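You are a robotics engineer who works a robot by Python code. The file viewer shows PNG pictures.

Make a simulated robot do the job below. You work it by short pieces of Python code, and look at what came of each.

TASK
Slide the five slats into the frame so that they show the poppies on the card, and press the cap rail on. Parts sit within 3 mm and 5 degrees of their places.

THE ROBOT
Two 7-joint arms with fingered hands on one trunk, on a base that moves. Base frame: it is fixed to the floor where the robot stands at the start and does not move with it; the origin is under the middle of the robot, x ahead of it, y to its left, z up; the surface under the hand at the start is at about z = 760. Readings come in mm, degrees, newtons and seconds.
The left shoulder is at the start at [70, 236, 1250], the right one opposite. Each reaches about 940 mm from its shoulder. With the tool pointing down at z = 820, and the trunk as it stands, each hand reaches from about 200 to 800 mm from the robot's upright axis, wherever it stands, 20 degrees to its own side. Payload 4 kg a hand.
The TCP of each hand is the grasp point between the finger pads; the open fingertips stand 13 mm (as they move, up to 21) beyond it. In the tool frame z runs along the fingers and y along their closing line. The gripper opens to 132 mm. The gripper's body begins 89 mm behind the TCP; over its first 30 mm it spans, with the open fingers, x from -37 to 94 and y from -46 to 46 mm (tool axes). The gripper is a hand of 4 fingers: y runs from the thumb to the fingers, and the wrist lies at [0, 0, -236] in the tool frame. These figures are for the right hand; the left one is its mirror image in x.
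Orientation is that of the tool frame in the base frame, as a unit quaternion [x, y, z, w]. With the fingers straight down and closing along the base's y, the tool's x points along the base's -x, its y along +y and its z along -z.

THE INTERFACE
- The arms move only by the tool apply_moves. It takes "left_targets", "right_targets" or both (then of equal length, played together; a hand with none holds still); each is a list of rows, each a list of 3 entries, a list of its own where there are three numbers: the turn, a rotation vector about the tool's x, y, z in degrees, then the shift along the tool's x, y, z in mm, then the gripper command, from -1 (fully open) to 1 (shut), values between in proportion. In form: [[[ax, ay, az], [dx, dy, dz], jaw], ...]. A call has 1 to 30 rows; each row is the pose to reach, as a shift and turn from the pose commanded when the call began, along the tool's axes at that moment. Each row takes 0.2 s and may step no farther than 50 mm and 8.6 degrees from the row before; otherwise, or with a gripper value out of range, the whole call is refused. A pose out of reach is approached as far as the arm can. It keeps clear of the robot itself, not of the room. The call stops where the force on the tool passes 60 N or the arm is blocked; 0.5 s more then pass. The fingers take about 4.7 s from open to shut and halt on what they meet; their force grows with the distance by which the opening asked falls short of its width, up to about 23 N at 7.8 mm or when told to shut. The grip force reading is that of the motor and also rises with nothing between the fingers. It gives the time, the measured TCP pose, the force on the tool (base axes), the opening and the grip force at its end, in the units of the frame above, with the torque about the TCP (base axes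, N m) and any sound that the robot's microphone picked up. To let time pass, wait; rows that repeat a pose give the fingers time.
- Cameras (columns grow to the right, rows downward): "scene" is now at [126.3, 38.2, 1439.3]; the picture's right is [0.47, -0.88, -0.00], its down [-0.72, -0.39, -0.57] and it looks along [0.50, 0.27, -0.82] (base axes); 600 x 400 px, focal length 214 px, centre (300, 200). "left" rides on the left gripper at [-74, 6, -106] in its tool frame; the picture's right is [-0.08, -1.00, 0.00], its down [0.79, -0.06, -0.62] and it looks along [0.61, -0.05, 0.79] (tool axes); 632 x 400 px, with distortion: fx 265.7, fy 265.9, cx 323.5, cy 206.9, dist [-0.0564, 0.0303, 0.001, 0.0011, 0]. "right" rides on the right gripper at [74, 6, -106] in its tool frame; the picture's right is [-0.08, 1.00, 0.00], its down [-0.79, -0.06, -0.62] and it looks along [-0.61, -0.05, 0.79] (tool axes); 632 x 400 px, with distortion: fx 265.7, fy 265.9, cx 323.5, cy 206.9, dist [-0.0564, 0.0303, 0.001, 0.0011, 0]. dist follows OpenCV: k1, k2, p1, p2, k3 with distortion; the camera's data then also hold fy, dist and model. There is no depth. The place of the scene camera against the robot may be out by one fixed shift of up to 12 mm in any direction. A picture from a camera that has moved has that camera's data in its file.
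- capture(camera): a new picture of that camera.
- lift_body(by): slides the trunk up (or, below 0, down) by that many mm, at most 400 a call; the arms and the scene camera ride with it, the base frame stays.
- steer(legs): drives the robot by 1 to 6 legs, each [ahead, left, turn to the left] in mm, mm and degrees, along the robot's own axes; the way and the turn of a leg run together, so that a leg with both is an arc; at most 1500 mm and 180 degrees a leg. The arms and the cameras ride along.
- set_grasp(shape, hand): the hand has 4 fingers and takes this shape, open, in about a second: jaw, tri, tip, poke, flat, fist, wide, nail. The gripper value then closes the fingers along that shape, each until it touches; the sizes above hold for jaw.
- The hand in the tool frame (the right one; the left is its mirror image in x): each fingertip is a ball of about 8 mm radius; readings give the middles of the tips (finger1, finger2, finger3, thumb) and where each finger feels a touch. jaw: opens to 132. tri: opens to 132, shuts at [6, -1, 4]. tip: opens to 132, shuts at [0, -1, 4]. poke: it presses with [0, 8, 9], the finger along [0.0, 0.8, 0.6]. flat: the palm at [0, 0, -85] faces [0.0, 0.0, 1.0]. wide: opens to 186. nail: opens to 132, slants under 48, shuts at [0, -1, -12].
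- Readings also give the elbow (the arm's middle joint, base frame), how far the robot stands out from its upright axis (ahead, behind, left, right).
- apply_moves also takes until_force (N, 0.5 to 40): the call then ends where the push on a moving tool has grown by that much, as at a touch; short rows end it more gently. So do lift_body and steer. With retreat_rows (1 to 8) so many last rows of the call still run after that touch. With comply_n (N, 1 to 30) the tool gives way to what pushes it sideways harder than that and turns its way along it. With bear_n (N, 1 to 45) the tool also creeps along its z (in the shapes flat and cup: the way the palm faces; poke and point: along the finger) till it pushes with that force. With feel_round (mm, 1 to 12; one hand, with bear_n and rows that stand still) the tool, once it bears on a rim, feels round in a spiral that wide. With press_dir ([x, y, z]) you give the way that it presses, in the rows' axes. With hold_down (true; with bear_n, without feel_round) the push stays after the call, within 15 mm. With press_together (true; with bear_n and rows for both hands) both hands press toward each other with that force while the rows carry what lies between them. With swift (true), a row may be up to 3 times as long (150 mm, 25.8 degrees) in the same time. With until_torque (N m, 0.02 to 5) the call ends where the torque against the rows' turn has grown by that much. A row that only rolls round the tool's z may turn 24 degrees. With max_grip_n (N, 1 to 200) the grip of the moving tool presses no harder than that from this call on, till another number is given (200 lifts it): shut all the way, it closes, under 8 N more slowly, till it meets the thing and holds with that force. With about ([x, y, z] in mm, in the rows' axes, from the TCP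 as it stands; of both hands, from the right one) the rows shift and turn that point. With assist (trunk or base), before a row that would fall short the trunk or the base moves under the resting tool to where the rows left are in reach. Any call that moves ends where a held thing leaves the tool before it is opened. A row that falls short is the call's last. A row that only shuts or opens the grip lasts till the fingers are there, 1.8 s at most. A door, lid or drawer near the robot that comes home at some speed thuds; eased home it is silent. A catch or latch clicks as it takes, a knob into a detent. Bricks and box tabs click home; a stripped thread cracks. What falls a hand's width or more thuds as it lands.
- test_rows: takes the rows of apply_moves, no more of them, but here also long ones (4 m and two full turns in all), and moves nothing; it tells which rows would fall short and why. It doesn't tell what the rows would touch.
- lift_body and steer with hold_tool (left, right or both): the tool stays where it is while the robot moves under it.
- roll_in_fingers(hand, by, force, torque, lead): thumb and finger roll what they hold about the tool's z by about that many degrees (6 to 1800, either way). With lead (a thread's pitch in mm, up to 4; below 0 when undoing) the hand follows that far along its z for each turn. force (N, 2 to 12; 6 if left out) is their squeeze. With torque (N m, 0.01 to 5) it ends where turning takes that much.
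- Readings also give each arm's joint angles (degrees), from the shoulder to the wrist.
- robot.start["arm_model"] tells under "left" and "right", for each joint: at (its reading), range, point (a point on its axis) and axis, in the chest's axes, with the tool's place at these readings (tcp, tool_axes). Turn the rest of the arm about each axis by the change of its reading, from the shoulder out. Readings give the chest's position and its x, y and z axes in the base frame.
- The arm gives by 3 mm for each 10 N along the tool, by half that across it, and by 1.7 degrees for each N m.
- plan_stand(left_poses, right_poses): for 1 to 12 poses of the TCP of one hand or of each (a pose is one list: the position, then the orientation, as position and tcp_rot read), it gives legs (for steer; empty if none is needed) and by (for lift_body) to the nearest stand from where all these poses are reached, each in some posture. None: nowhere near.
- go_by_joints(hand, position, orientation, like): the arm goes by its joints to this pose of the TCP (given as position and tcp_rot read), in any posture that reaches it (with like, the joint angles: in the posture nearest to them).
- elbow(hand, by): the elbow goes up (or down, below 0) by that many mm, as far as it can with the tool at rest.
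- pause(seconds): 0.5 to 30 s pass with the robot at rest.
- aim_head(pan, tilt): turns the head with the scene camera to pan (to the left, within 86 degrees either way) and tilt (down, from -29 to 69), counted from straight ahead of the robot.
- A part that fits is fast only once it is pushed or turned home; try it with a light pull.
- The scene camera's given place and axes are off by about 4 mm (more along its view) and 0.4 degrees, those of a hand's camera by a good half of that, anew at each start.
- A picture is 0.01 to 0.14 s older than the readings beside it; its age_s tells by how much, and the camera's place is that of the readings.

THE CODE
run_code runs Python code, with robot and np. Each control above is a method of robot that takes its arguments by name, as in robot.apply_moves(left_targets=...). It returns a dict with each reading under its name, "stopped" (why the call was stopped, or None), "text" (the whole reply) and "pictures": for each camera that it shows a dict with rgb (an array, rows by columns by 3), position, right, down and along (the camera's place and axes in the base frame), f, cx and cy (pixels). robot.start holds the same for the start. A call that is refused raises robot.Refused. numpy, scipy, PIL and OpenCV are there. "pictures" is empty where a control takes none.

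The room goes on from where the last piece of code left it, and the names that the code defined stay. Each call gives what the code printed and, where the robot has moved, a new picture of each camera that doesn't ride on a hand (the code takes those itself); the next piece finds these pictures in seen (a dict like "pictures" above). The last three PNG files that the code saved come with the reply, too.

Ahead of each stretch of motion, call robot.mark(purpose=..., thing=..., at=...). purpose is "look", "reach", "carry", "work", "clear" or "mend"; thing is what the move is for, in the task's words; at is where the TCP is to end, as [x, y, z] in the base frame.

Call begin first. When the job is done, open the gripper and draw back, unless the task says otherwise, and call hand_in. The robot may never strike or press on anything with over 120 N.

Request:
begin()

```text
The code runs in /workdir/runs/start0.
time: 0.0
left_position: [584.2, 235.9, 1014.7]
left_tcp_rot: [0.0, 1.0, 0.0, -0.001]
left_wrist_force: [0.2, 0.6, -0.2]
left_moment: [-0.01, -0.01, -0.01]
left_gripper_width: 131.7
left_finger_force: 0.0
left_shape: jaw
left_fingertips: [[-22.9, 74.0, 5.4], [0.2, 74.0, 4.6], [22.9, 74.1, 5.3], [0.3, -75.6, 4.5]]
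left_joint angles: [112.2, 35.1, -111.4, 88.5, -82.2, 18.1, -128.7]
left_elbow: [351.6, 412.7, 1350.7]
right_position: [573.9, -155.8, 1136.5]
right_tcp_rot: [0.0, 1.0, 0.0, 0.0]
right_wrist_force: [0.0, 0.5, 0.8]
right_moment: [-0.01, -0.02, 0.02]
right_gripper_width: 131.8
right_finger_force: 0.1
right_shape: jaw
right_fingertips: [[23.4, 73.5, 5.6], [0.2, 73.5, 5.3], [-23.5, 74.2, 4.5], [-0.4, -75.0, 3.8]]
right_joint angles: [128.1, 21.9, -116.3, 84.6, -83.7, 35.5, 56.4]
right_elbow: [340.3, -339.0, 1444.1]
trunk travel left (down, up): [-730.0, 210.0]
robot x, y, heading: [0.9, -3.2, -0.2]
stands out: [684.0, 288.0, 493.0, 420.0]
chest position: [4.5, 0.2, 1250.1]
chest axes: [[1.0, 0.0, -0.0041], [0.0, 1.0, -0.0004], [0.0041, 0.0004, 1.0]]
head pan, tilt: [28.2, 54.9]
at 0 s; pictures: scene
```

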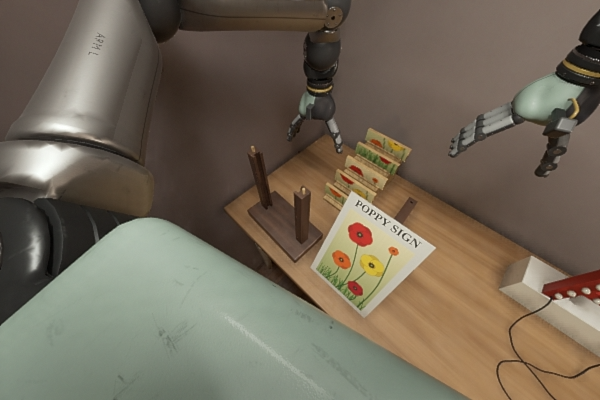

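```python
from PIL import Image
import cv2
print(robot.start.keys())
print(robot.start['arm_model'])
def save(p,name,scale=2,crop=None):
    im=Image.fromarray(p['rgb'])
    if crop: im=im.crop(crop)
    im=im.resize((int(im.width*scale),int(im.height*scale)),Image.LANCZOS)
    im.save(name)
def cam(p): return {k:(np.round(v,4).tolist() if k!='rgb' and not isinstance(v,str) else None) for k,v in p.items()}
P={}
for c in ['scene','left','right']:
    r=robot.capture(camera=c)
    P[c]=r['pictures'][c]
    print(cam(P[c]))
save(P['scene'],'s.png',4.5,(210,100,450,330))
save(P['left'],'l.png',2)
save(P['right'],'r.png',2)
```

```text
dict_keys(['stopped', 'text', 'time', 'left_position', 'left_tcp_rot', 'left_wrist_force', 'left_moment', 'left_gripper_width', 'left_finger_force', 'left_shape', 'left_fingertips', 'left_joint angles', 'left_elbow', 'right_position', 'right_tcp_rot', 'right_wrist_force', 'right_moment', 'right_gripper_width', 'right_finger_force', 'right_shape', 'right_fingertips', 'right_joint angles', 'right_elbow', 'trunk travel left (down, up)', 'robot x, y, heading', 'stands out', 'chest position', 'chest axes', 'head pan, tilt', 'pictures', 'arm_model'])
{'left': {'at': [112.25, 35.07, -111.43, 88.54, -82.18, 18.13, -128.66], 'range': [[-66.0, 170.0], [-23.0, 147.0], [-147.0, 147.0], [2.0, 144.0], [-84.0, 84.0], [-115.0, 115.0], [-172.0, 172.0]], 'point': [[64.8, 161.7, 0.6], [64.8, 235.0, 0.6], [143.6, 294.9, 33.3], [347.4, 410.6, 105.3], [553.6, 220.0, 80.1], [573.2, 235.3, 5.6], [573.5, 235.4, -49.4]], 'axis': [[0.0, -1.0, -0.0004], [-0.3824, -0.0004, 0.924], [-0.7562, -0.5745, -0.3132], [0.162, 0.2995, -0.9403], [-0.7398, -0.5937, -0.3165], [-0.6249, 0.7807, -0.0037], [-0.0068, -0.0007, 1.0]], 'slides': [False, False, False, False, False, False, False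], 'tcp': [574.8, 235.5, -230.7], 'tool_axes': [[-1.0, -0.0003, -0.0068], [-0.0004, 1.0, 0.0007], [0.0068, 0.0007, -1.0]]}, 'right': {'at': [128.11, 21.91, -116.3, 84.56, -83.71, 35.53, 56.43], 'range': [[-66.0, 170.0], [-23.0, 147.0], [-147.0, 147.0], [2.0, 144.0], [-84.0, 84.0], [-115.0, 115.0], [-172.0, 172.0]], 'point': [[64.8, -162.8, 0.5], [64.8, -236.0, 0.5], [140.7, -274.9, 60.4], [334.4, -339.6, 196.0], [524.8, -131.7, 190.7], [563.2, -156.9, 127.1], [563.7, -156.9, 72.1]], 'axis': [[0.0, -1.0, -0.0004], [0.6205, 0.0003, -0.7842], [0.7276, -0.3734, 0.5755], [-0.4265, 0.4108, 0.8058], [0.6733, -0.4506, 0.5862], [0.5536, 0.8328, 0.0043], [0.0076, 0.0002, -1.0]], 'slides': [False, False, False, False, False, False, False], 'tcp': [565.0, -156.9, -109.2], 'tool_axes': [[-1.0, 0.0007, -0.0076], [0.0007, 1.0, 0.0002], [0.0076, 0.0002, -1.0]]}}
{'position': [126.3, 38.2, 1439.3], 'right': [0.4719, -0.8817, -0.0016], 'down': [-0.7241, -0.3865, -0.5712], 'along': [0.503, 0.2707, -0.8208], 'f': 213.5, 'cx': 300.0, 'cy': 200.0, 'age_s': 0.033, 'rgb': None}
{'position': [657.1, 241.0, 1119.3], 'right': [0.0763, -0.9971, 0.0002], 'down': [-0.7844, -0.0599, 0.6174], 'along': [-0.6156, -0.0473, -0.7866], 'f': 265.7, 'cx': 323.5, 'cy': 206.9, 'fy': 265.9, 'dist': [-0.0564, 0.0303, 0.001, 0.0011, 0.0], 'model': None, 'age_s': 0.052, 'rgb': None}
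{'position': [501.2, -149.8, 1241.6], 'right': [0.0773, 0.997, -0.0021], 'down': [0.7847, -0.0596, 0.617], 'along': [0.6149, -0.0494, -0.787], 'f': 265.7, 'cx': 323.5, 'cy': 206.9, 'fy': 265.9, 'dist': [-0.0564, 0.0303, 0.001, 0.0011, 0.0], 'model': None, 'age_s': 0.024, 'rgb': None}
at 0 s; pictures: s.png, l.png, r.png
```

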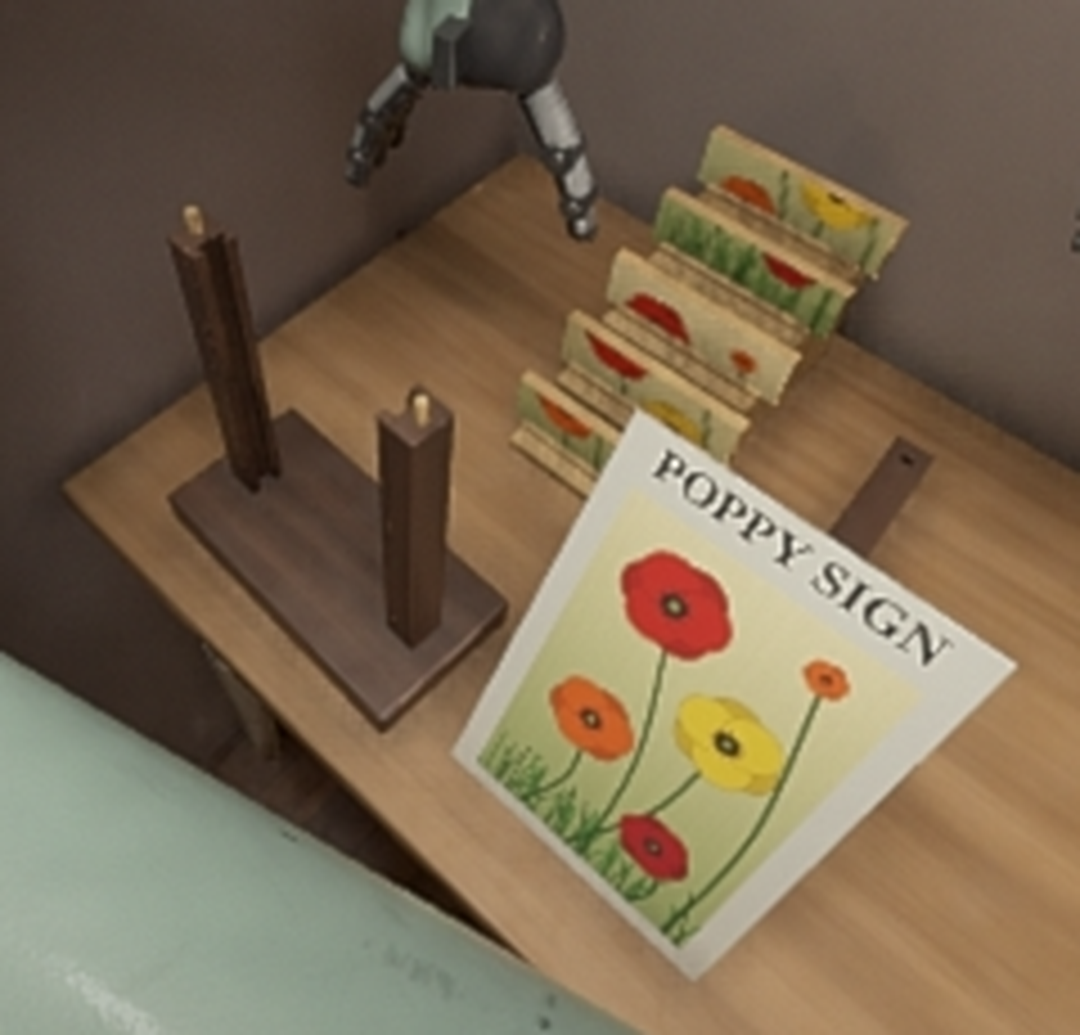

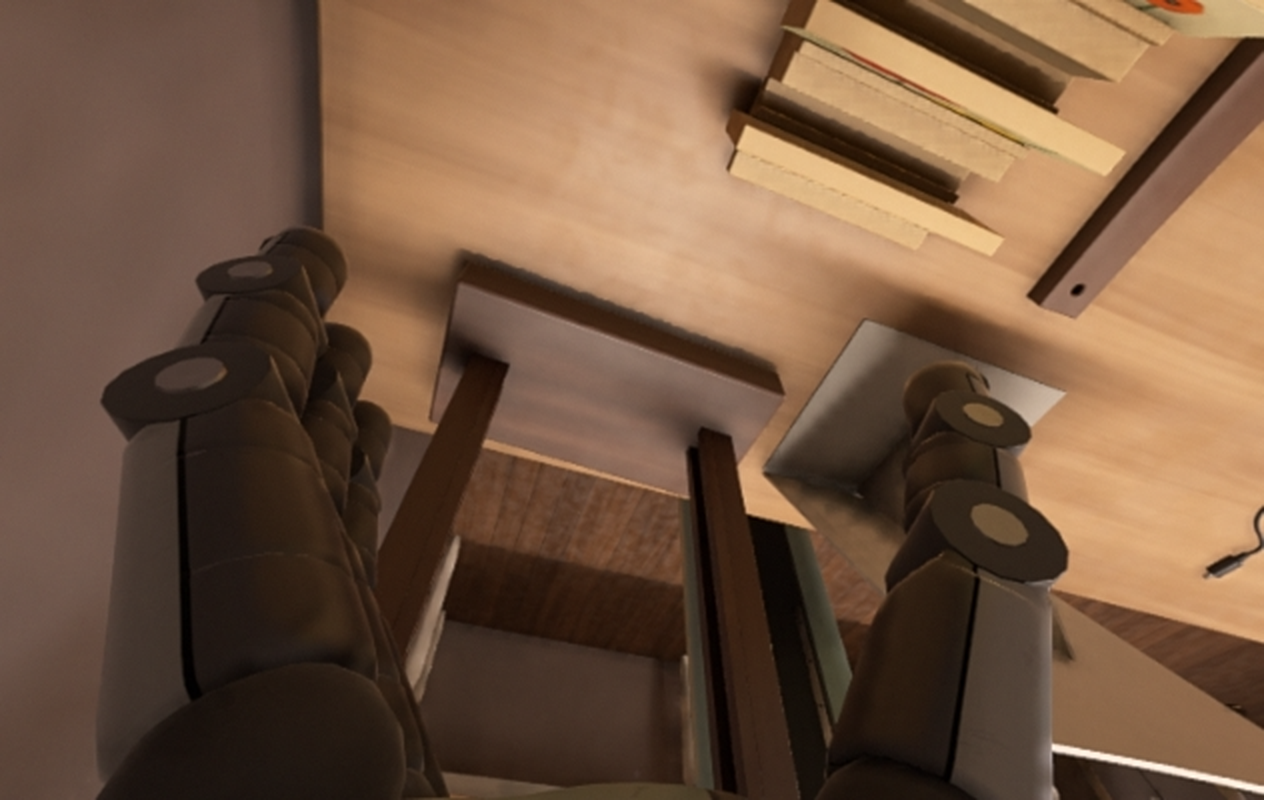

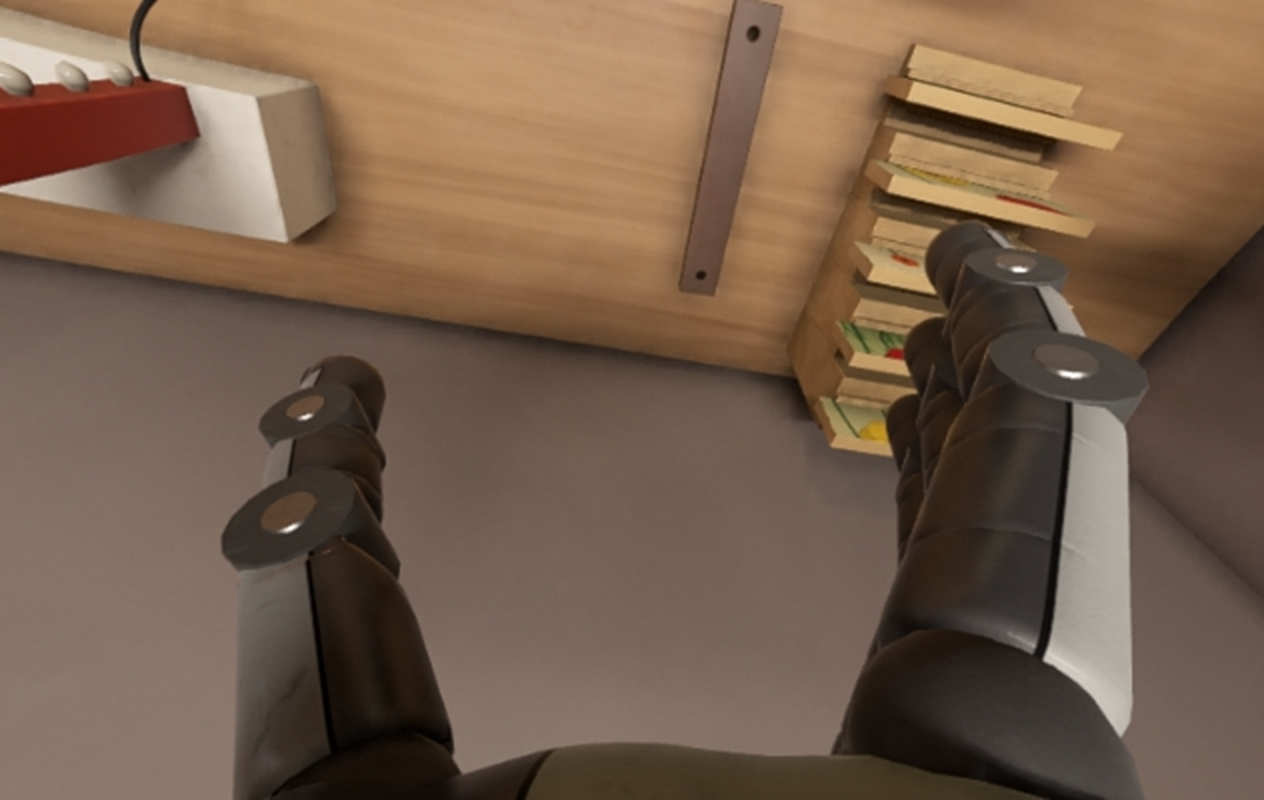

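```python
from PIL import ImageDraw
from scipy.spatial.transform import Rotation as Rot
from scipy.optimize import least_squares
np.set_printoptions(suppress=True,precision=2,linewidth=160)
def KD(p):
    K=np.array([[p['f'],0,p['cx']],[0,p.get('fy',p['f']),p['cy']],[0,0,1.]])
    D=np.array(p.get('dist',[0]*5),float) if p.get('dist',None) is not None else np.zeros(5)
    return K,D
def Rc(p): return np.array([p['right'],p['down'],p['along']],float).T
def ray(p,u,v):
    K,D=KD(p)
    x=cv2.undistortPoints(np.array([[[u,v]]],float),K,D)[0,0]
    d=Rc(p)@np.array([x[0],x[1],1.]); return np.array(p['position'],float),d/np.linalg.norm(d)
def onz(p,u,v,z):
    o,d=ray(p,u,v); return o+d*(z-o[2])/d[2]
def proj(p,X):
    K,D=KD(p); X=np.atleast_2d(np.array(X,float))
    Xc=(X-np.array(p['position']))@Rc(p)
    return cv2.projectPoints(Xc,np.zeros(3),np.zeros(3),K,D)[0][:,0,:]
def tri(obs):
    A=np.zeros((3,3));b=np.zeros(3);rs=[]
    for p,u,v in obs:
        o,d=ray(p,u,v);M=np.eye(3)-np.outer(d,d);A+=M;b+=M@o;rs.append((o,M))
    X=np.linalg.solve(A,b)
    return X,[round(float(np.linalg.norm(M@(X-o))),1) for o,M in rs]
def zoom(p,name,box,scale=None,pts=None,lines=None,gamma=1.0,step=10):
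    # pixel coords: integer = pixel centre
    x0,y0,x1,y1=box
    if scale is None: scale=int(min(1300/(x1-x0),1000/(y1-y0)))
    a=p['rgb']
    if gamma!=1: a=(255*(a/255.)**gamma).astype(np.uint8)
    im=Image.fromarray(a).crop(box).resize(((x1-x0)*scale,(y1-y0)*scale),Image.BICUBIC)
    d=ImageDraw.Draw(im)
    T=lambda u,v:((u-x0+.5)*scale,(v-y0+.5)*scale)
    for u in range((x0//step+1)*step,x1,step):
        X=T(u,0)[0]; d.line([(X,0),(X,8)],fill=(0,255,255)); d.text((X+2,8),str(u),fill=(0,255,255))
        for v in range((y0//step+1)*step,y1,step):
            Y=T(0,v)[1]; d.line([(X-2,Y),(X+2,Y)],fill=(0,255,255)); d.line([(X,Y-2),(X,Y+2)],fill=(0,255,255))
    for v in range((y0//step+1)*step,y1,step):
        Y=T(0,v)[1]; d.line([(0,Y),(8,Y)],fill=(0,255,255)); d.text((10,Y-5),str(v),fill=(0,255,255))
    if lines is not None:
        for a_,b_ in lines:
            L=proj(p,np.linspace(np.array(a_,float),np.array(b_,float),8))
            d.line([T(*q) for q in L],fill=(0,255,0),width=1)
    if pts is not None:
        for q in proj(p,pts):
            X,Y=T(*q); d.ellipse([X-3,Y-3,X+3,Y+3],outline=(255,0,255))
    im.save(name)
P0=P
zoom(P['scene'],'a.png',(235,135,335,270),gamma=0.7)
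zoom(P['scene'],'b.png',(315,120,425,230))
zoom(P['left'],'c.png',(350,0,632,170))
```

```text
at 0 s; pictures: a.png, b.png, c.png
```

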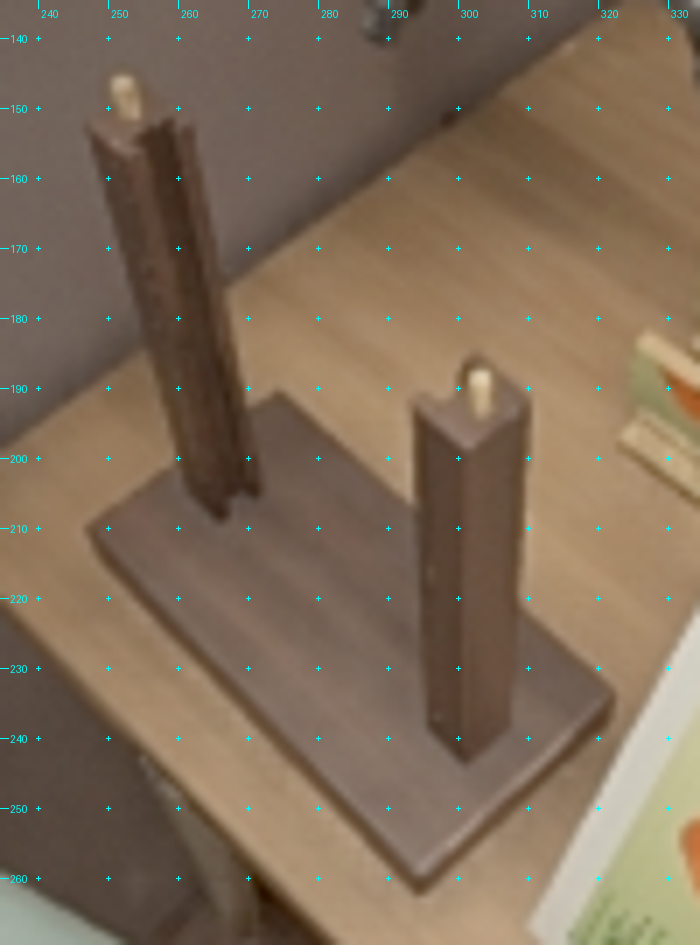

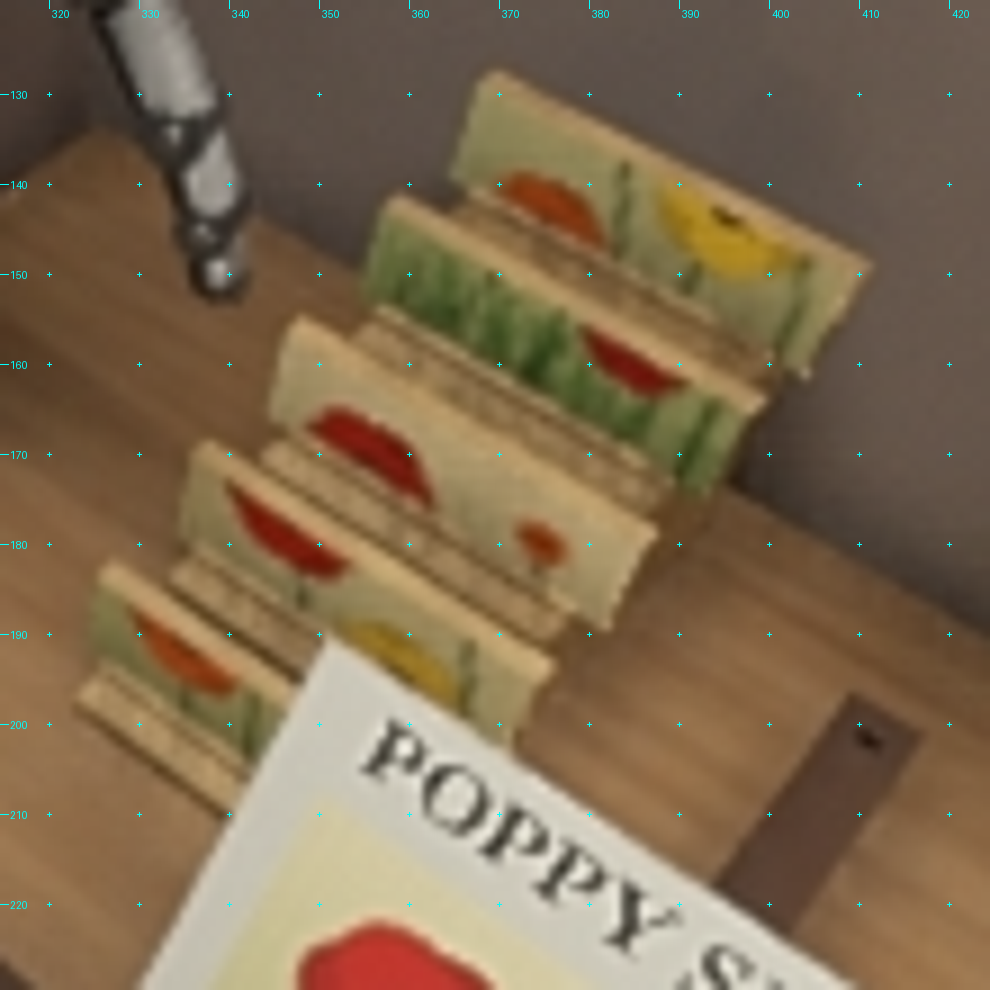

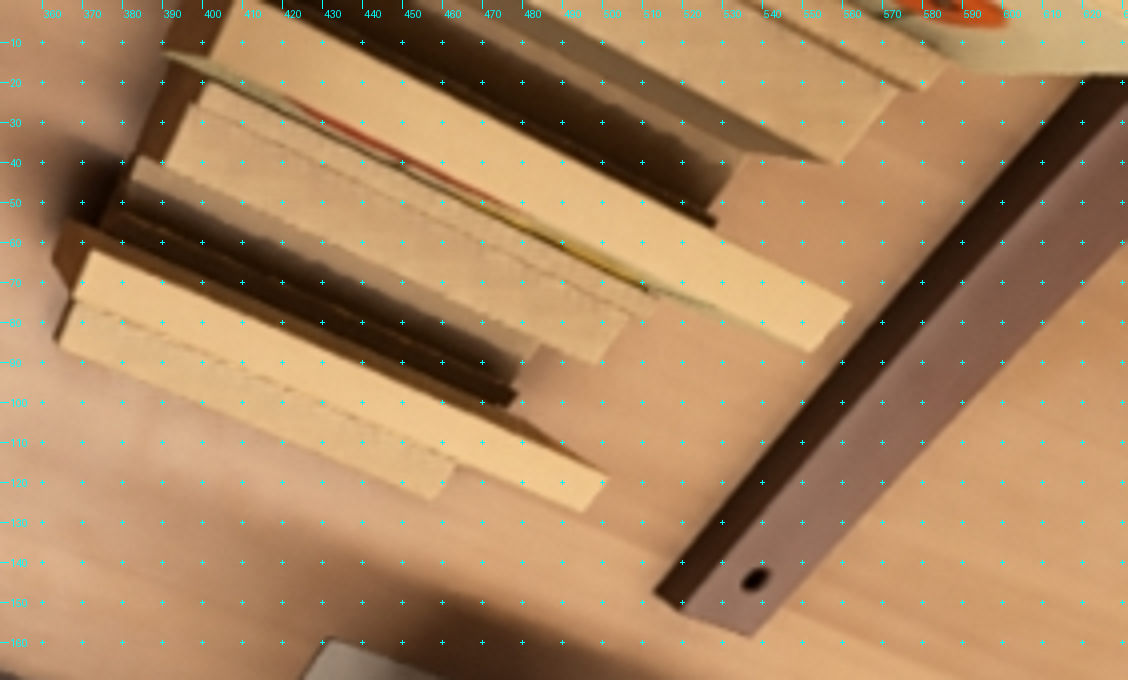

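```python
zoom(P['right'],'a.png',(330,0,580,240))
zoom(P['left'],'b.png',(170,110,450,400),gamma=0.6)
zoom(P['scene'],'c.png',(300,180,445,325))
```

```text
at 0 s; pictures: a.png, b.png, c.png
```

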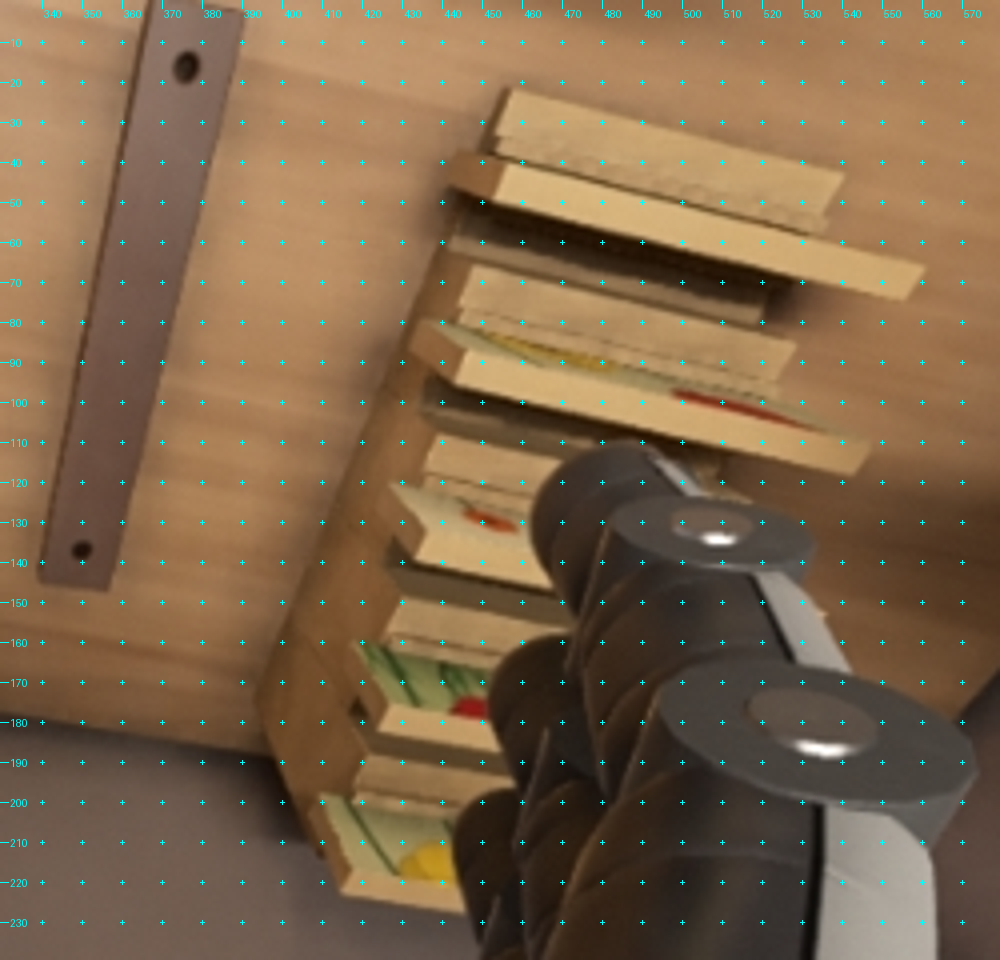

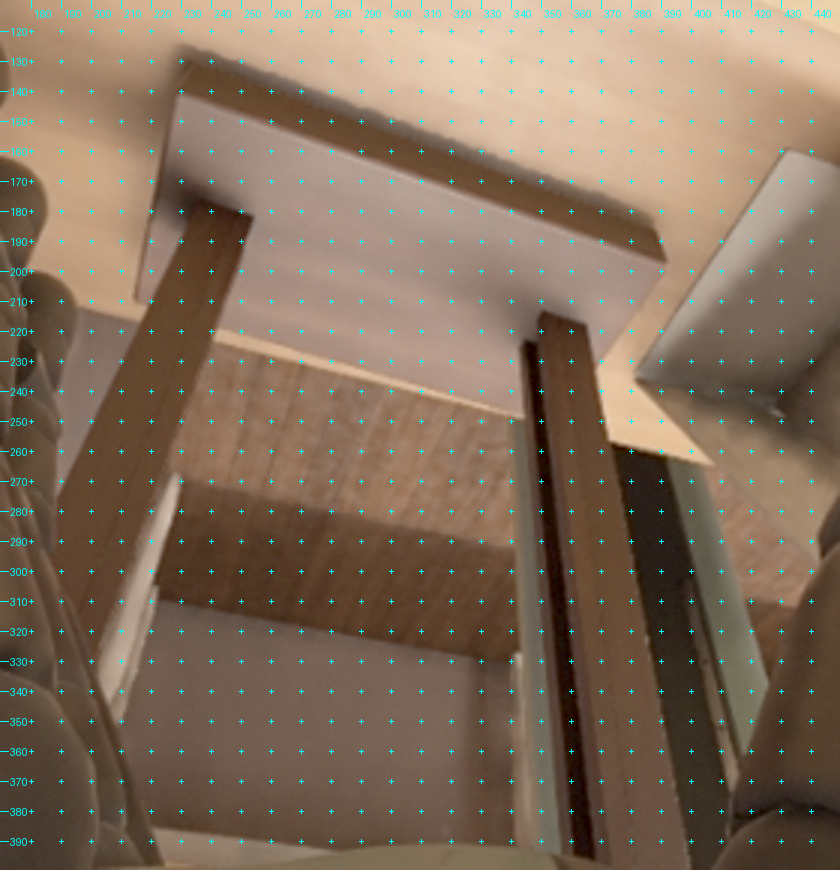

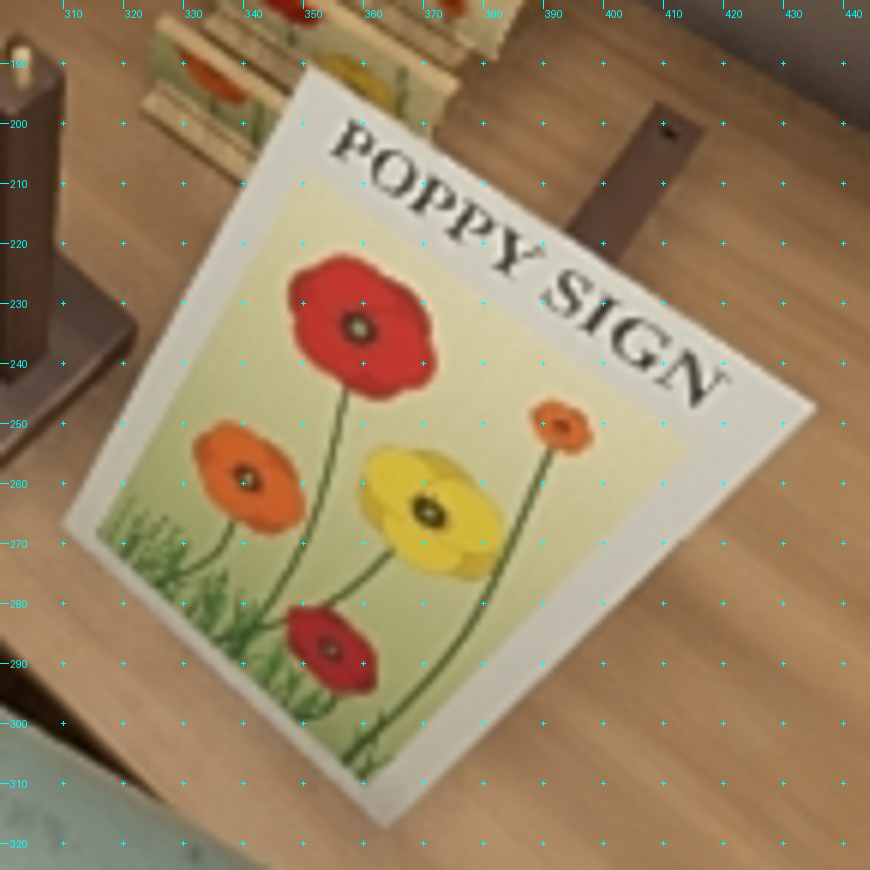

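```python
S,L,R_=P['scene'],P['left'],P['right']
def T(n,*o):
    X,e=tri(o);print(n,X,e);return X
T('S0 FL',(L,367.5,73),(R_,561,66));T('S0 FL3',(L,367.5,73),(R_,561,66),(S,325.3,183.5))
T('S0 BL',(L,372.5,61.5),(R_,555.5,74.5))
T('S0 BR',(L,501.5,119),(R_,452.5,49.5))
T('S0 FR',(L,495.5,127.5),(R_,455.3,40.3))
T('S1 FL',(L,401.5,14),(R_,547.5,110));T('S1 FL3',(L,401.5,14),(R_,547.5,110),(S,335.8,170))
T('S1 BR',(L,562.5,75.5),(R_,442.5,95.5));T('S1 BR3',(L,562.5,75.5),(R_,442.5,95.5),(S,376.3,193.3))
T('S1 FR',(L,552.5,87.5),(R_,445.5,87.5))
T('S2 BR',(R_,433,139.5),(S,387.6,178.3))
T('S3 BR',(R_,423.7,182),(S,399.8,163.8))
T('S4 BR',(R_,414.3,222.7),(S,411.6,148.8))
T('cap near hole',(L,538.3,144.3),(R_,376,16.3))
T('cap far hole',(S,411,201.5),(R_,350,137))
T('base BL',(L,229,141),(S,274.3,190.6))
T('base BR',(L,391.7,197),(S,322.3,233.5))
T('base FL',(L,215,210),(S,247,210.3))
T('Lpost back inner bottom',(L,254.3,181.7),(S,271.8,205))
T('Rpost back outer bottom',(L,365,217.7),(S,307.6,238.3))
T('card BL',(L,382,236),(S,309.7,267))
for z in (770,775,780):
  print(z,[onz(S,*q,z) for q in [(274.3,190.6),(322.3,233.5),(294.3,260.3),(247,210.3)]])
```

```text
S0 FL [600.36 190.33 813.67] [0.8, 0.8]
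S0 FL3 [603.35 189.81 824.79] [2.0, 8.2, 7.7]
S0 BL [611.53 187.28 814.26] [1.1, 1.1]
S0 BR [566.29  25.92 817.18] [0.4, 0.4]
S0 FR [555.42  27.66 816.42] [0.6, 0.6]
S1 FL [653.74 174.83 844.08] [1.5, 1.5]
S1 FL3 [655.53 174.8  854.44] [2.0, 8.3, 8.1]
S1 BR [620.03  10.9  848.15] [0.9, 0.9]
S1 BR3 [622.32  13.14 855.07] [2.6, 6.4, 7.0]
S1 FR [609.24  13.25 847.79] [0.8, 0.8]
S2 BR [671.51  -3.04 891.63] [6.8, 6.8]
S3 BR [721.82 -18.88 922.85] [6.0, 6.0]
S4 BR [774.34 -33.49 951.79] [6.3, 6.3]
cap near hole [522.22 -76.22 772.95] [0.7, 0.7]
cap far hole [ 698.85 -114.04  798.17] [5.9, 5.9]
base BL [507.61 351.24 804.66] [1.1, 1.1]
base BR [433.96 121.52 800.16] [0.6, 0.6]
base FL [389.69 390.28 802.4 ] [1.4, 1.4]
Lpost back inner bottom [448.33 323.99 805.4 ] [1.5, 1.5]
Rpost back outer bottom [394.32 155.53 804.26] [0.4, 0.4]
card BL [325.28 109.85 771.52] [1.5, 1.5]
770 [array([528.55, 369.59, 770.  ]), array([448.73, 124.9 , 770.  ]), array([321.14, 164.33, 770.  ]), array([403.28, 409.91, 770.  ])]
775 [array([525.55, 367.11, 775.  ]), array([446.32, 124.26, 775.  ]), array([319.68, 163.39, 775.  ]), array([401.21, 407.13, 775.  ])]
780 [array([522.54, 364.64, 780.  ]), array([443.91, 123.61, 780.  ]), array([318.23, 162.45, 780.  ]), array([399.15, 404.35, 780.  ])]
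at 0 s; pictures: none, as the robot has not moved
```

```python
obs={
'S0FL':[('L',367.5,73),('R',561,66),('S',325.3,183.5)],
'S0BL':[('L',372.5,61.5),('R',555.5,74.5),('S',327,181.7)],
'S0BR':[('L',501.5,119),('R',452.5,49.5)],
'S0FR':[('L',495.5,127.5),('R',455.3,40.3)],
'S1FL':[('L',401.5,14),('R',547.5,110),('S',335.8,170)],
'S1BL':[('R',543,118),('S',337.5,168.2)],
'S1BR':[('L',562.5,75.5),('R',442.5,95.5),('S',376.3,193.3)],
'S1FR':[('L',552.5,87.5),('R',445.5,87.5),('S',374.5,195.5)],
'S2BR':[('R',433,139.5),('S',387.6,178.3)],
'S3BR':[('R',423.7,182),('S',399.8,163.8)],
'S4BR':[('R',414.3,222.7),('S',411.6,148.8)],
'capN':[('L',538.3,144.3),('R',376,16.3)],
'capF':[('S',411,201.5),('R',350,137)],
'capFc1':[('S',409,196.3),('R',356.7,147.2)],
'capFc2':[('S',417,201),('R',339.3,144.8)],
'bBL':[('L',229,141),('S',274.3,190.6)],
'bBR':[('L',391.7,197),('S',322.3,233.5)],
'bFL':[('L',215,210),('S',247,210.3)],
'pL':[('L',254.3,181.7),('S',271.8,205)],
'pR':[('L',365,217.7),('S',307.6,238.3)],
'card':[('L',382,236),('S',309.7,267)]}
def adj(p,x):
    q=dict(p);Rm=Rot.from_rotvec(np.radians(x[3:6])).as_matrix()@Rc(p)
    q['position']=np.array(p['position'])+x[:3];q['right'],q['down'],q['along']=Rm.T;return q
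def cams(x): return {'S':adj(S,x[:6]),'L':adj(L,x[6:12]),'R':adj(R_,x[12:18])}
def res(x,out=False):
    C=cams(x);r=[];X={}
    for k,o in obs.items():
        X[k]=tri([(C[c],u,v) for c,u,v in o])[0]
        for c,u,v in o: r+=list((proj(C[c],X[k])[0]-[u,v])/0.5)
    for grp in (['capN','capF','capFc1','capFc2'],['bBL','bBR','bFL','pL','pR'],['S0FL','S0BL','S0BR','S0FR'],['S1FL','S1BL','S1BR','S1FR']):
        z=np.array([X[k][2] for k in grp]);r+=list((z-z.mean())/1.5)
    r+=list(x[:3]/8)+list(x[3:6]/.3)+list(x[6:9]/1.5)+list(x[9:12]/.2)+list(x[12:15]/1.5)+list(x[15:18]/.2)
    return X if out else np.array(r)
f=least_squares(res,np.zeros(18));print(f.x.reshape(3,6),f.cost)
X=res(f.x,True)
for k in X: print(k,X[k])
C0=cams(f.x);Sx=f.x[:6].copy()
```

```text
[[-6.42 -4.73 -3.18 -0.02  0.3   0.24]
 [-0.35 -0.22 -0.67 -0.05 -0.01  0.03]
 [ 0.58  0.38  0.78  0.23 -0.15 -0.2 ]] 13.991178007410713
S0FL [601.99 190.34 819.08]
S0BL [612.92 187.74 819.27]
S0BR [567.73  27.53 820.05]
S0FR [556.94  29.28 819.32]
S1FL [654.74 175.07 849.1 ]
S1BL [665.89 172.85 849.77]
S1BR [621.01  12.21 850.41]
S1FR [610.17  14.65 849.74]
S2BR [674.41  -2.08 880.57]
S3BR [725.36 -18.42 912.93]
S4BR [777.88 -33.55 943.34]
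capN [523.73 -74.1  775.69]
capF [ 706.53 -115.61  778.09]
capFc1 [ 728.13 -103.66  777.41]
capFc2 [ 722.27 -135.78  774.73]
bBL [501.62 353.59 791.05]
bBR [426.72 117.93 789.93]
bFL [381.39 392.34 791.08]
pL [440.97 325.   793.32]
pR [386.31 152.52 794.42]
card [316.64 106.03 762.22]
at 0 s; pictures: none, as the robot has not moved
```

```python
Sa,La,Ra=C0['S'],C0['L'],C0['R']
def onvert(p,u,v,xy):
    o,d=ray(p,u,v);t=np.dot(np.array(xy[:2])-o[:2],d[:2])/np.dot(d[:2],d[:2]);return o+t*d
def onplane(p,u,v,P_,n):
    o,d=ray(p,u,v);return o+d*np.dot(np.array(P_)-o,n)/np.dot(d,n)
for zb in (785,790):
  for b,t in [((301.3,243.7),(301,198.5)),((295.5,238),(293.5,192)),((307.6,238.3),(310.3,191.7)),((271.8,205),(262,152.7)),((266,209.3),(252.5,156.7)),((261.3,204.5),(247,152))]:
    B=onz(Sa,*b,zb);print(B,onvert(Sa,*t,B))
print('base bottom',onvert(La,387.5,184,X['bBR']),onvert(La,233.5,129,X['bBL']))
nr=np.array([np.cos(np.radians(-16)),np.sin(np.radians(-16)),0])
print('S4 bottom',onplane(Sa,404,162,X['S4BR']-11*nr,nr),onplane(Sa,364.5,139,X['S4BR']-11*nr,nr))
print('S3 bottom',onplane(Sa,392.5,175.7,X['S3BR']-11*nr,nr),onplane(Ra,418.5,160,X['S3BR']-11*nr,nr))
print('S2 bottom',onplane(Ra,426.5,120,X['S2BR']-11*nr,nr))
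# card
A=onz(Sa,309.7,267,762);B=onz(Sa,363.5,317.5,762);print(A,B,np.linalg.norm(A-B))
w=(A-B)/np.linalg.norm(A-B)
print(onplane(Sa,351,190,A,w),onplane(Sa,435.7,247.3,B,w))
for z in (980,1000,1020,1040,1060): 
    a,b=onz(Sa,351,190,z),onz(Sa,435.7,247.3,z);print(a,b,np.linalg.norm(a-b))
H=cv2.getPerspectiveTransform(np.float32([(350.3,208),(414.5,253),(360.7,310.5),(315.3,268.5)]),np.float32([(0,0),(500,0),(500,700),(0,700)]))
card=cv2.warpPerspective(S['rgb'],H,(500,700),flags=cv2.INTER_CUBIC)
def ortho(p,O,ex,ey,w,h,s):
    gx,gy=np.meshgrid(np.arange(int(w*s))/s,np.arange(int(h*s))/s)
    Pn=np.array(O)+gx.reshape(-1,1)*ex+gy.reshape(-1,1)*ey
    uv=proj(p,Pn).astype(np.float32).reshape(gx.shape+(2,))
    return cv2.remap(p['rgb'],uv[...,0],uv[...,1],cv2.INTER_CUBIC)
wr=np.array([-nr[1],nr[0],0]);ez=np.array([0,0,1.])
rows=[ortho(Sa,X['S%dBR'%i]-11*nr+168*wr,-wr,-ez,168,47,3)[:140,:500] for i in (2,1,4,0,3)]
Image.fromarray(np.hstack([card,np.vstack(rows)])).save('a.png')
```

```text
[363.79 163.28 785.  ] [ 363.31  164.18 1040.99]
[372.35 189.59 785.  ] [ 372.72  188.99 1038.66]
[390.33 153.95 785.  ] [ 390.19  154.26 1041.21]
[445.13 328.97 785.  ] [ 446.75  327.17 1038.84]
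[419.64 337.35 785.  ] [ 419.36  337.62 1042.83]
[428.8  363.96 785.  ] [ 429.36  363.44 1039.67]
[361.92 162.29 790.  ] [ 361.44  163.18 1044.02]
[370.41 188.39 790.  ] [ 370.78  187.8  1041.71]
[388.25 153.03 790.  ] [ 388.11  153.34 1044.25]
[442.63 326.7  790.  ] [ 444.24  324.92 1041.9 ]
[417.34 335.02 790.  ] [ 417.06  335.28 1045.85]
[426.43 361.42 790.  ] [ 426.98  360.9  1042.71]
base bottom [426.98 117.45 753.97] [504.16 356.92 756.78]
S4 bottom [766.93 -31.84 890.11] [813.33 130.   894.66]
S3 bottom [714.85 -15.16 860.58] [715.3  -13.6  865.11]
S2 bottom [664.33   2.7  828.88]
[316.08 107.62 762.  ] [262.09 -87.32 762.  ] 202.2789004203517
[ 439.58   73.42 1040.77] [ 385.38 -121.47 1040.87]
[488.73  79.56 980.  ] [ 426.27 -145.33  980.  ] 233.39576927692116
[ 472.55   77.54 1000.  ] [ 412.84 -137.49 1000.  ] 223.16170880927203
[ 456.38   75.52 1020.  ] [ 399.4  -129.65 1020.  ] 212.92764834162287
[ 440.21   73.49 1040.  ] [ 385.97 -121.81 1040.  ] 202.69358787397368
[ 424.03   71.47 1060.  ] [ 372.53 -113.97 1060.  ] 192.45952740632453
at 0 s; pictures: a.png
```

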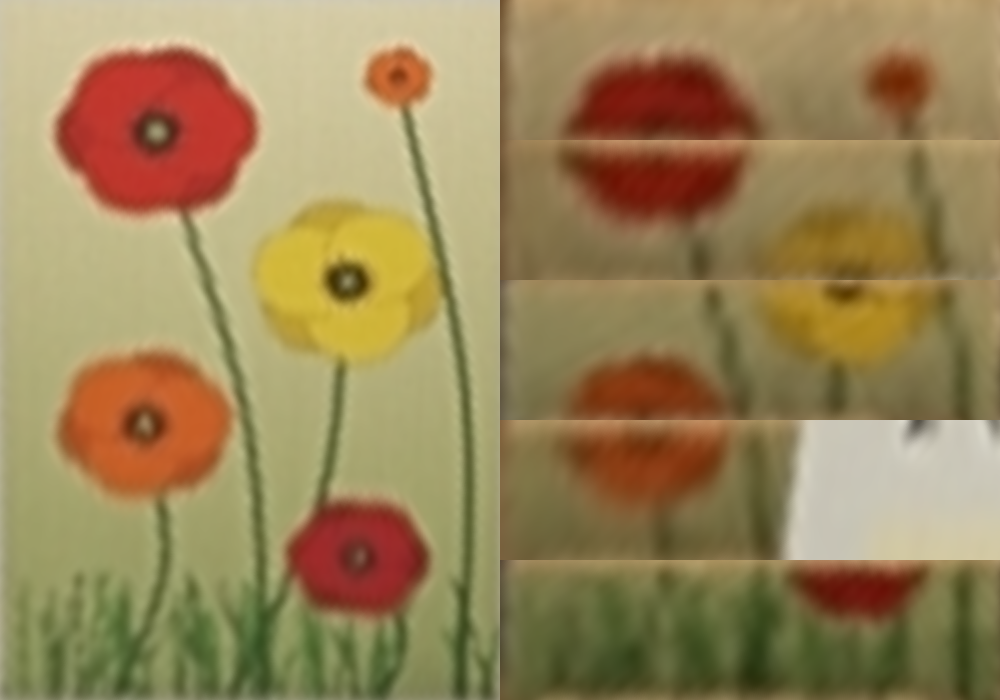

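```python
zoom(S,'a.png',(265,0,375,165),gamma=0.6)
zoom(S,'b.png',(435,10,600,190),gamma=0.6)
print('far edge',onz(Ra,0,126,760),onz(Ra,397,189,760),onz(Sa,326,134,760),onz(Sa,600,282,760))
print('left edge',onz(La,160,0,760),onz(La,161,115,760),onz(Sa,224,208,760))
def Rtool(head):  # tool z down, tool y at heading (deg)
    y=np.array([np.cos(np.radians(head)),np.sin(np.radians(head)),0]);z=np.array([0,0,-1.]);return np.array([np.cross(y,z),y,z]).T
def row(p0,R0,p,Rm,j): return [np.degrees(Rot.from_matrix(R0.T@Rm).as_rotvec()).tolist(),(R0.T@(np.array(p,float)-p0)).tolist(),float(j)]
p0=np.array(robot.start['left_position']);R0=Rot.from_quat(robot.start['left_tcp_rot']).as_matrix()
Rg=Rtool(164)
W=[(750,90,1020),(750,90,900),(750,90,1020),(415,283,1120),(415,283,830),(415,283,1120),(590,135,900),(590,135,805)]
print(robot.test_rows(left_targets=[row(p0,R0,w,Rg,0.5) for w in W])['text'])
q=Rot.from_matrix(Rg).as_quat().tolist()
print(robot.plan_stand(left_poses=[list(w)+q for w in W+[(803,75,930),(803,75,1020),(615,-95,770)]])['text'])
```

```text
far edge [ 636.46 -770.34  760.  ] [843.73 -13.65 760.  ] [932.71 331.47 760.  ] [ 693.13 -685.78  760.  ]
left edge [647.01 417.65 760.  ] [519.3  453.84 760.  ] [361.22 491.2  760.  ]
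left hand would fall short: row 1, 2, 3 (row 1: joint 3 at its end (1 is at the shoulder); short by 46.0 mm and 15.0 degrees; another posture of the arm reaches the last pose; with assist the robot looks for a place from which the rows are in reach)
left fingertips at the last pose, as now bent (base frame): [[523.0, 178.0, 800.0], [517.0, 155.0, 800.0], [511.0, 133.0, 800.0], [661.0, 114.0, 801.0]]
legs: [[150.0, -150.0, 0.0]]
by: 0.0
at 0 s; pictures: scene, a.png, b.png
```

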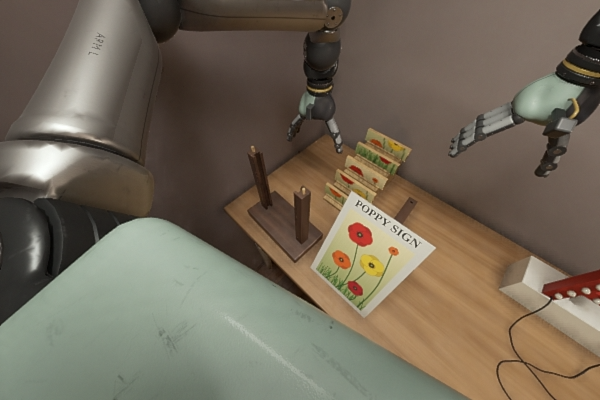

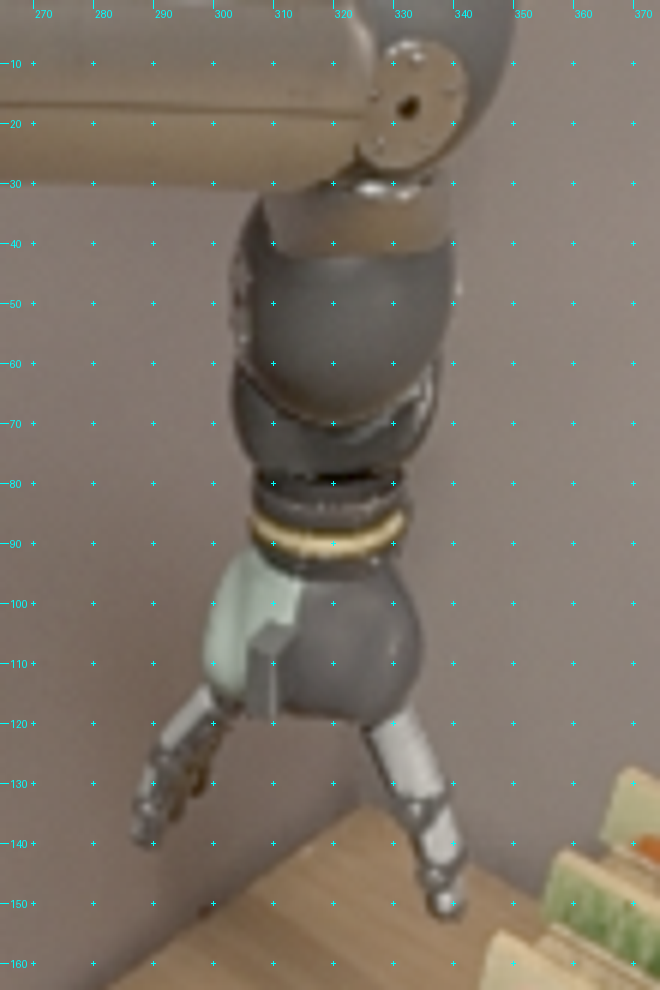

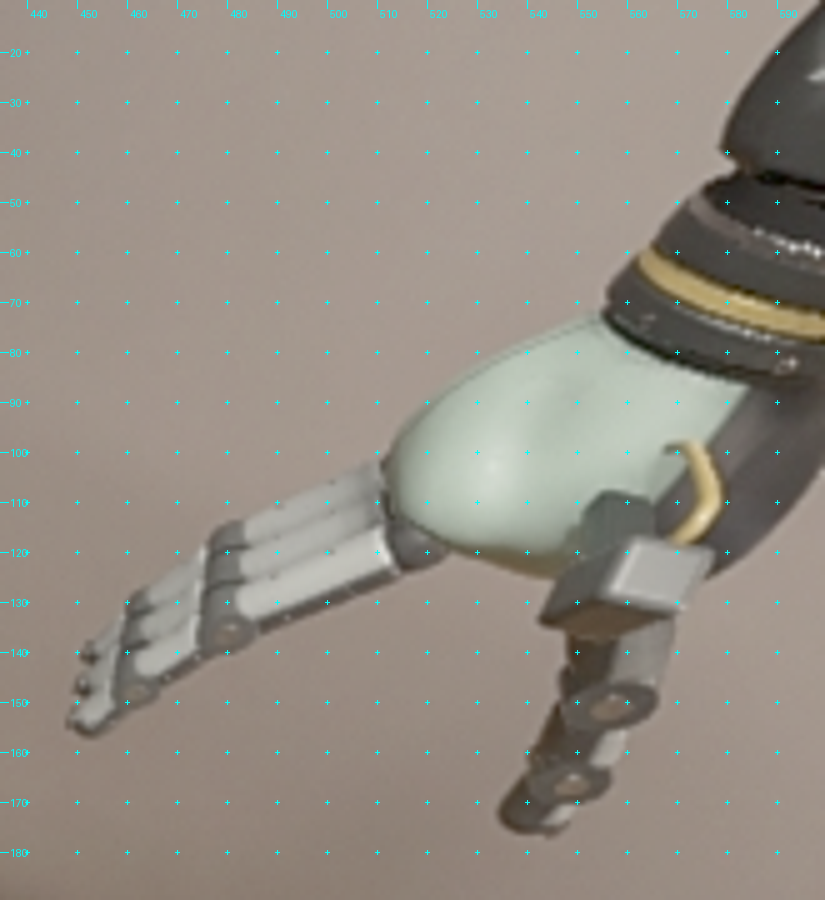

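```python
AM=robot.start['arm_model']
def fk(q,hand='left'):
    m=AM[hand];Rm=np.eye(3);t=np.zeros(3);pts=[]
    for i in range(7):
        a=np.array(m['axis'][i]);p=np.array(m['point'][i]);pts.append(Rm@p+t)
        Ri=cv2.Rodrigues(a/np.linalg.norm(a)*np.radians(q[i]-m['at'][i]))[0]
        t=t+Rm@(p-Ri@p);Rm=Rm@Ri
    return Rm@np.array(m['tcp'])+t,Rm@np.array(m['tool_axes']).T,pts
rng=np.array(AM['left']['range'])
from scipy.optimize import minimize
def ik(p,Rm,q0):
    def eq(x):
        a,b,_=fk(x[:7]);return np.r_[(a-p)/5,np.degrees(cv2.Rodrigues(b.T@Rm)[0].ravel())]
    f=minimize(lambda x:-x[7]+1e-4*np.sum((x[:7]-q0)**2),np.r_[q0,0],method='SLSQP',constraints=[{'type':'eq','fun':eq},{'type':'ineq','fun':lambda x:np.r_[x[:7]-rng[:,0]-x[7],rng[:,1]-x[:7]-x[7]]}],options={'maxiter':60,'ftol':1e-3})
    ok=np.abs(eq(f.x)).max()<.3
    return f.x[:7],(f.x[7] if ok else -99)
WP=[(803,75,930),(803,75,1020),(590,135,805),(415,283,1125),(415,283,828),(615,-95,775)]
q0=np.array(AM['left']['at']);q0[6]=-55
import time;t0=time.time()
for bx,by,th,dz in [(150,-150,0,0),(150,-150,0,120),(100,-150,0,120),(100,-150,0,200),(100,-200,0,120),(60,-200,0,120),(40,-150,-16,120),(60,-200,-16,120),(60,-200,-16,180),(40,-120,-16,150)]:
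    Rb=Rot.from_euler('z',th,degrees=True).as_matrix();c=np.array([bx+4.5,by,1250+dz]);o=[];el=[]
    for i,w in enumerate(WP):
        q,m=ik(Rb.T@(np.array(w)-c),Rb.T@(Rg if i<5 else Rtool(77)),q0);o.append(round(m));el.append(np.round(Rb@fk(q)[2][3]+c))
    print((bx,by,th,dz),o,el[3],el[4])
print(time.time()-t0)
zoom(L,'a.png',(300,220,632,400),gamma=0.5)
for u,v in [(341,252),(343,390),(392,262),(405,266),(425,335),(417,360)]:
    o,d=ray(La,u,v);print((u,v),[o+d*(x-o[0])/d[0] for x in (100,0,-100)])
```

```text
(150, -150, 0, 0) [3, 2, 4, -41, 12, 4] [ 241.  432. 1274.] [ 194.  432. 1233.]
(150, -150, 0, 120) [5, 20, 4, -26, -594, 5] [ 196.  431. 1338.] [ 170.  286. 1090.]
(100, -150, 0, 120) [14, 16, 4, -19, -45, 5] [ 185.  433. 1370.] [ 245.  422. 1321.]
(100, -150, 0, 200) [-11, 16, 7, -15, -20, 9] [ 177.  433. 1438.] [ 293.  401. 1369.]
(100, -200, 0, 120) [12, 9, 4, -23, -135, 6] [ 164.  383. 1356.] [ 232.  376. 1336.]
(60, -200, 0, 120) [-27, -14, 4, -18, 35, 6] [ 158.  383. 1377.] [ 219.  369. 1326.]
(40, -150, -16, 120) [10, 7, 7, 12, -9461, 7] [ 155.  375. 1515.] [ 272.   50. 1037.]
(60, -200, -16, 120) [6, 9, 5, -320, -2012, 32] [ 394.  210. 1171.] [ 268.  111. 1046.]
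(60, -200, -16, 180) [22, 7, 4, -239, -7388, 6] [ 346.  203. 1186.] [ 278.  282. 1233.]
(40, -120, -16, 150) [11, 13, 7, 8, -1868, 6] [ 175.  422. 1501.] [ 238.  421. 1321.]
1.0151150226593018
(341, 252) [array([100.  , 147.84, 608.23]), array([  0.  , 131.14, 516.56]), array([-100.  ,  114.45,  424.88])]
(343, 390) [array([100.  , 161.98, 948.96]), array([  0.  , 147.83, 918.49]), array([-100.  ,  133.67,  888.01])]
(392, 262) [array([100.  ,   6.82, 636.  ]), array([  0.  , -35.2 , 549.31]), array([-100.  ,  -77.22,  462.62])]
(405, 266) [array([100.  , -27.21, 648.17]), array([  0.  , -75.35, 563.67]), array([-100.  , -123.49,  479.17])]
(425, 335) [array([100.  , -25.69, 840.44]), array([  0.  , -73.56, 790.48]), array([-100.  , -121.42,  740.51])]
(417, 360) [array([100.  ,   6.94, 892.97]), array([  0.  , -35.06, 852.44]), array([-100.  ,  -77.06,  811.91])]
at 0 s; pictures: a.png
```

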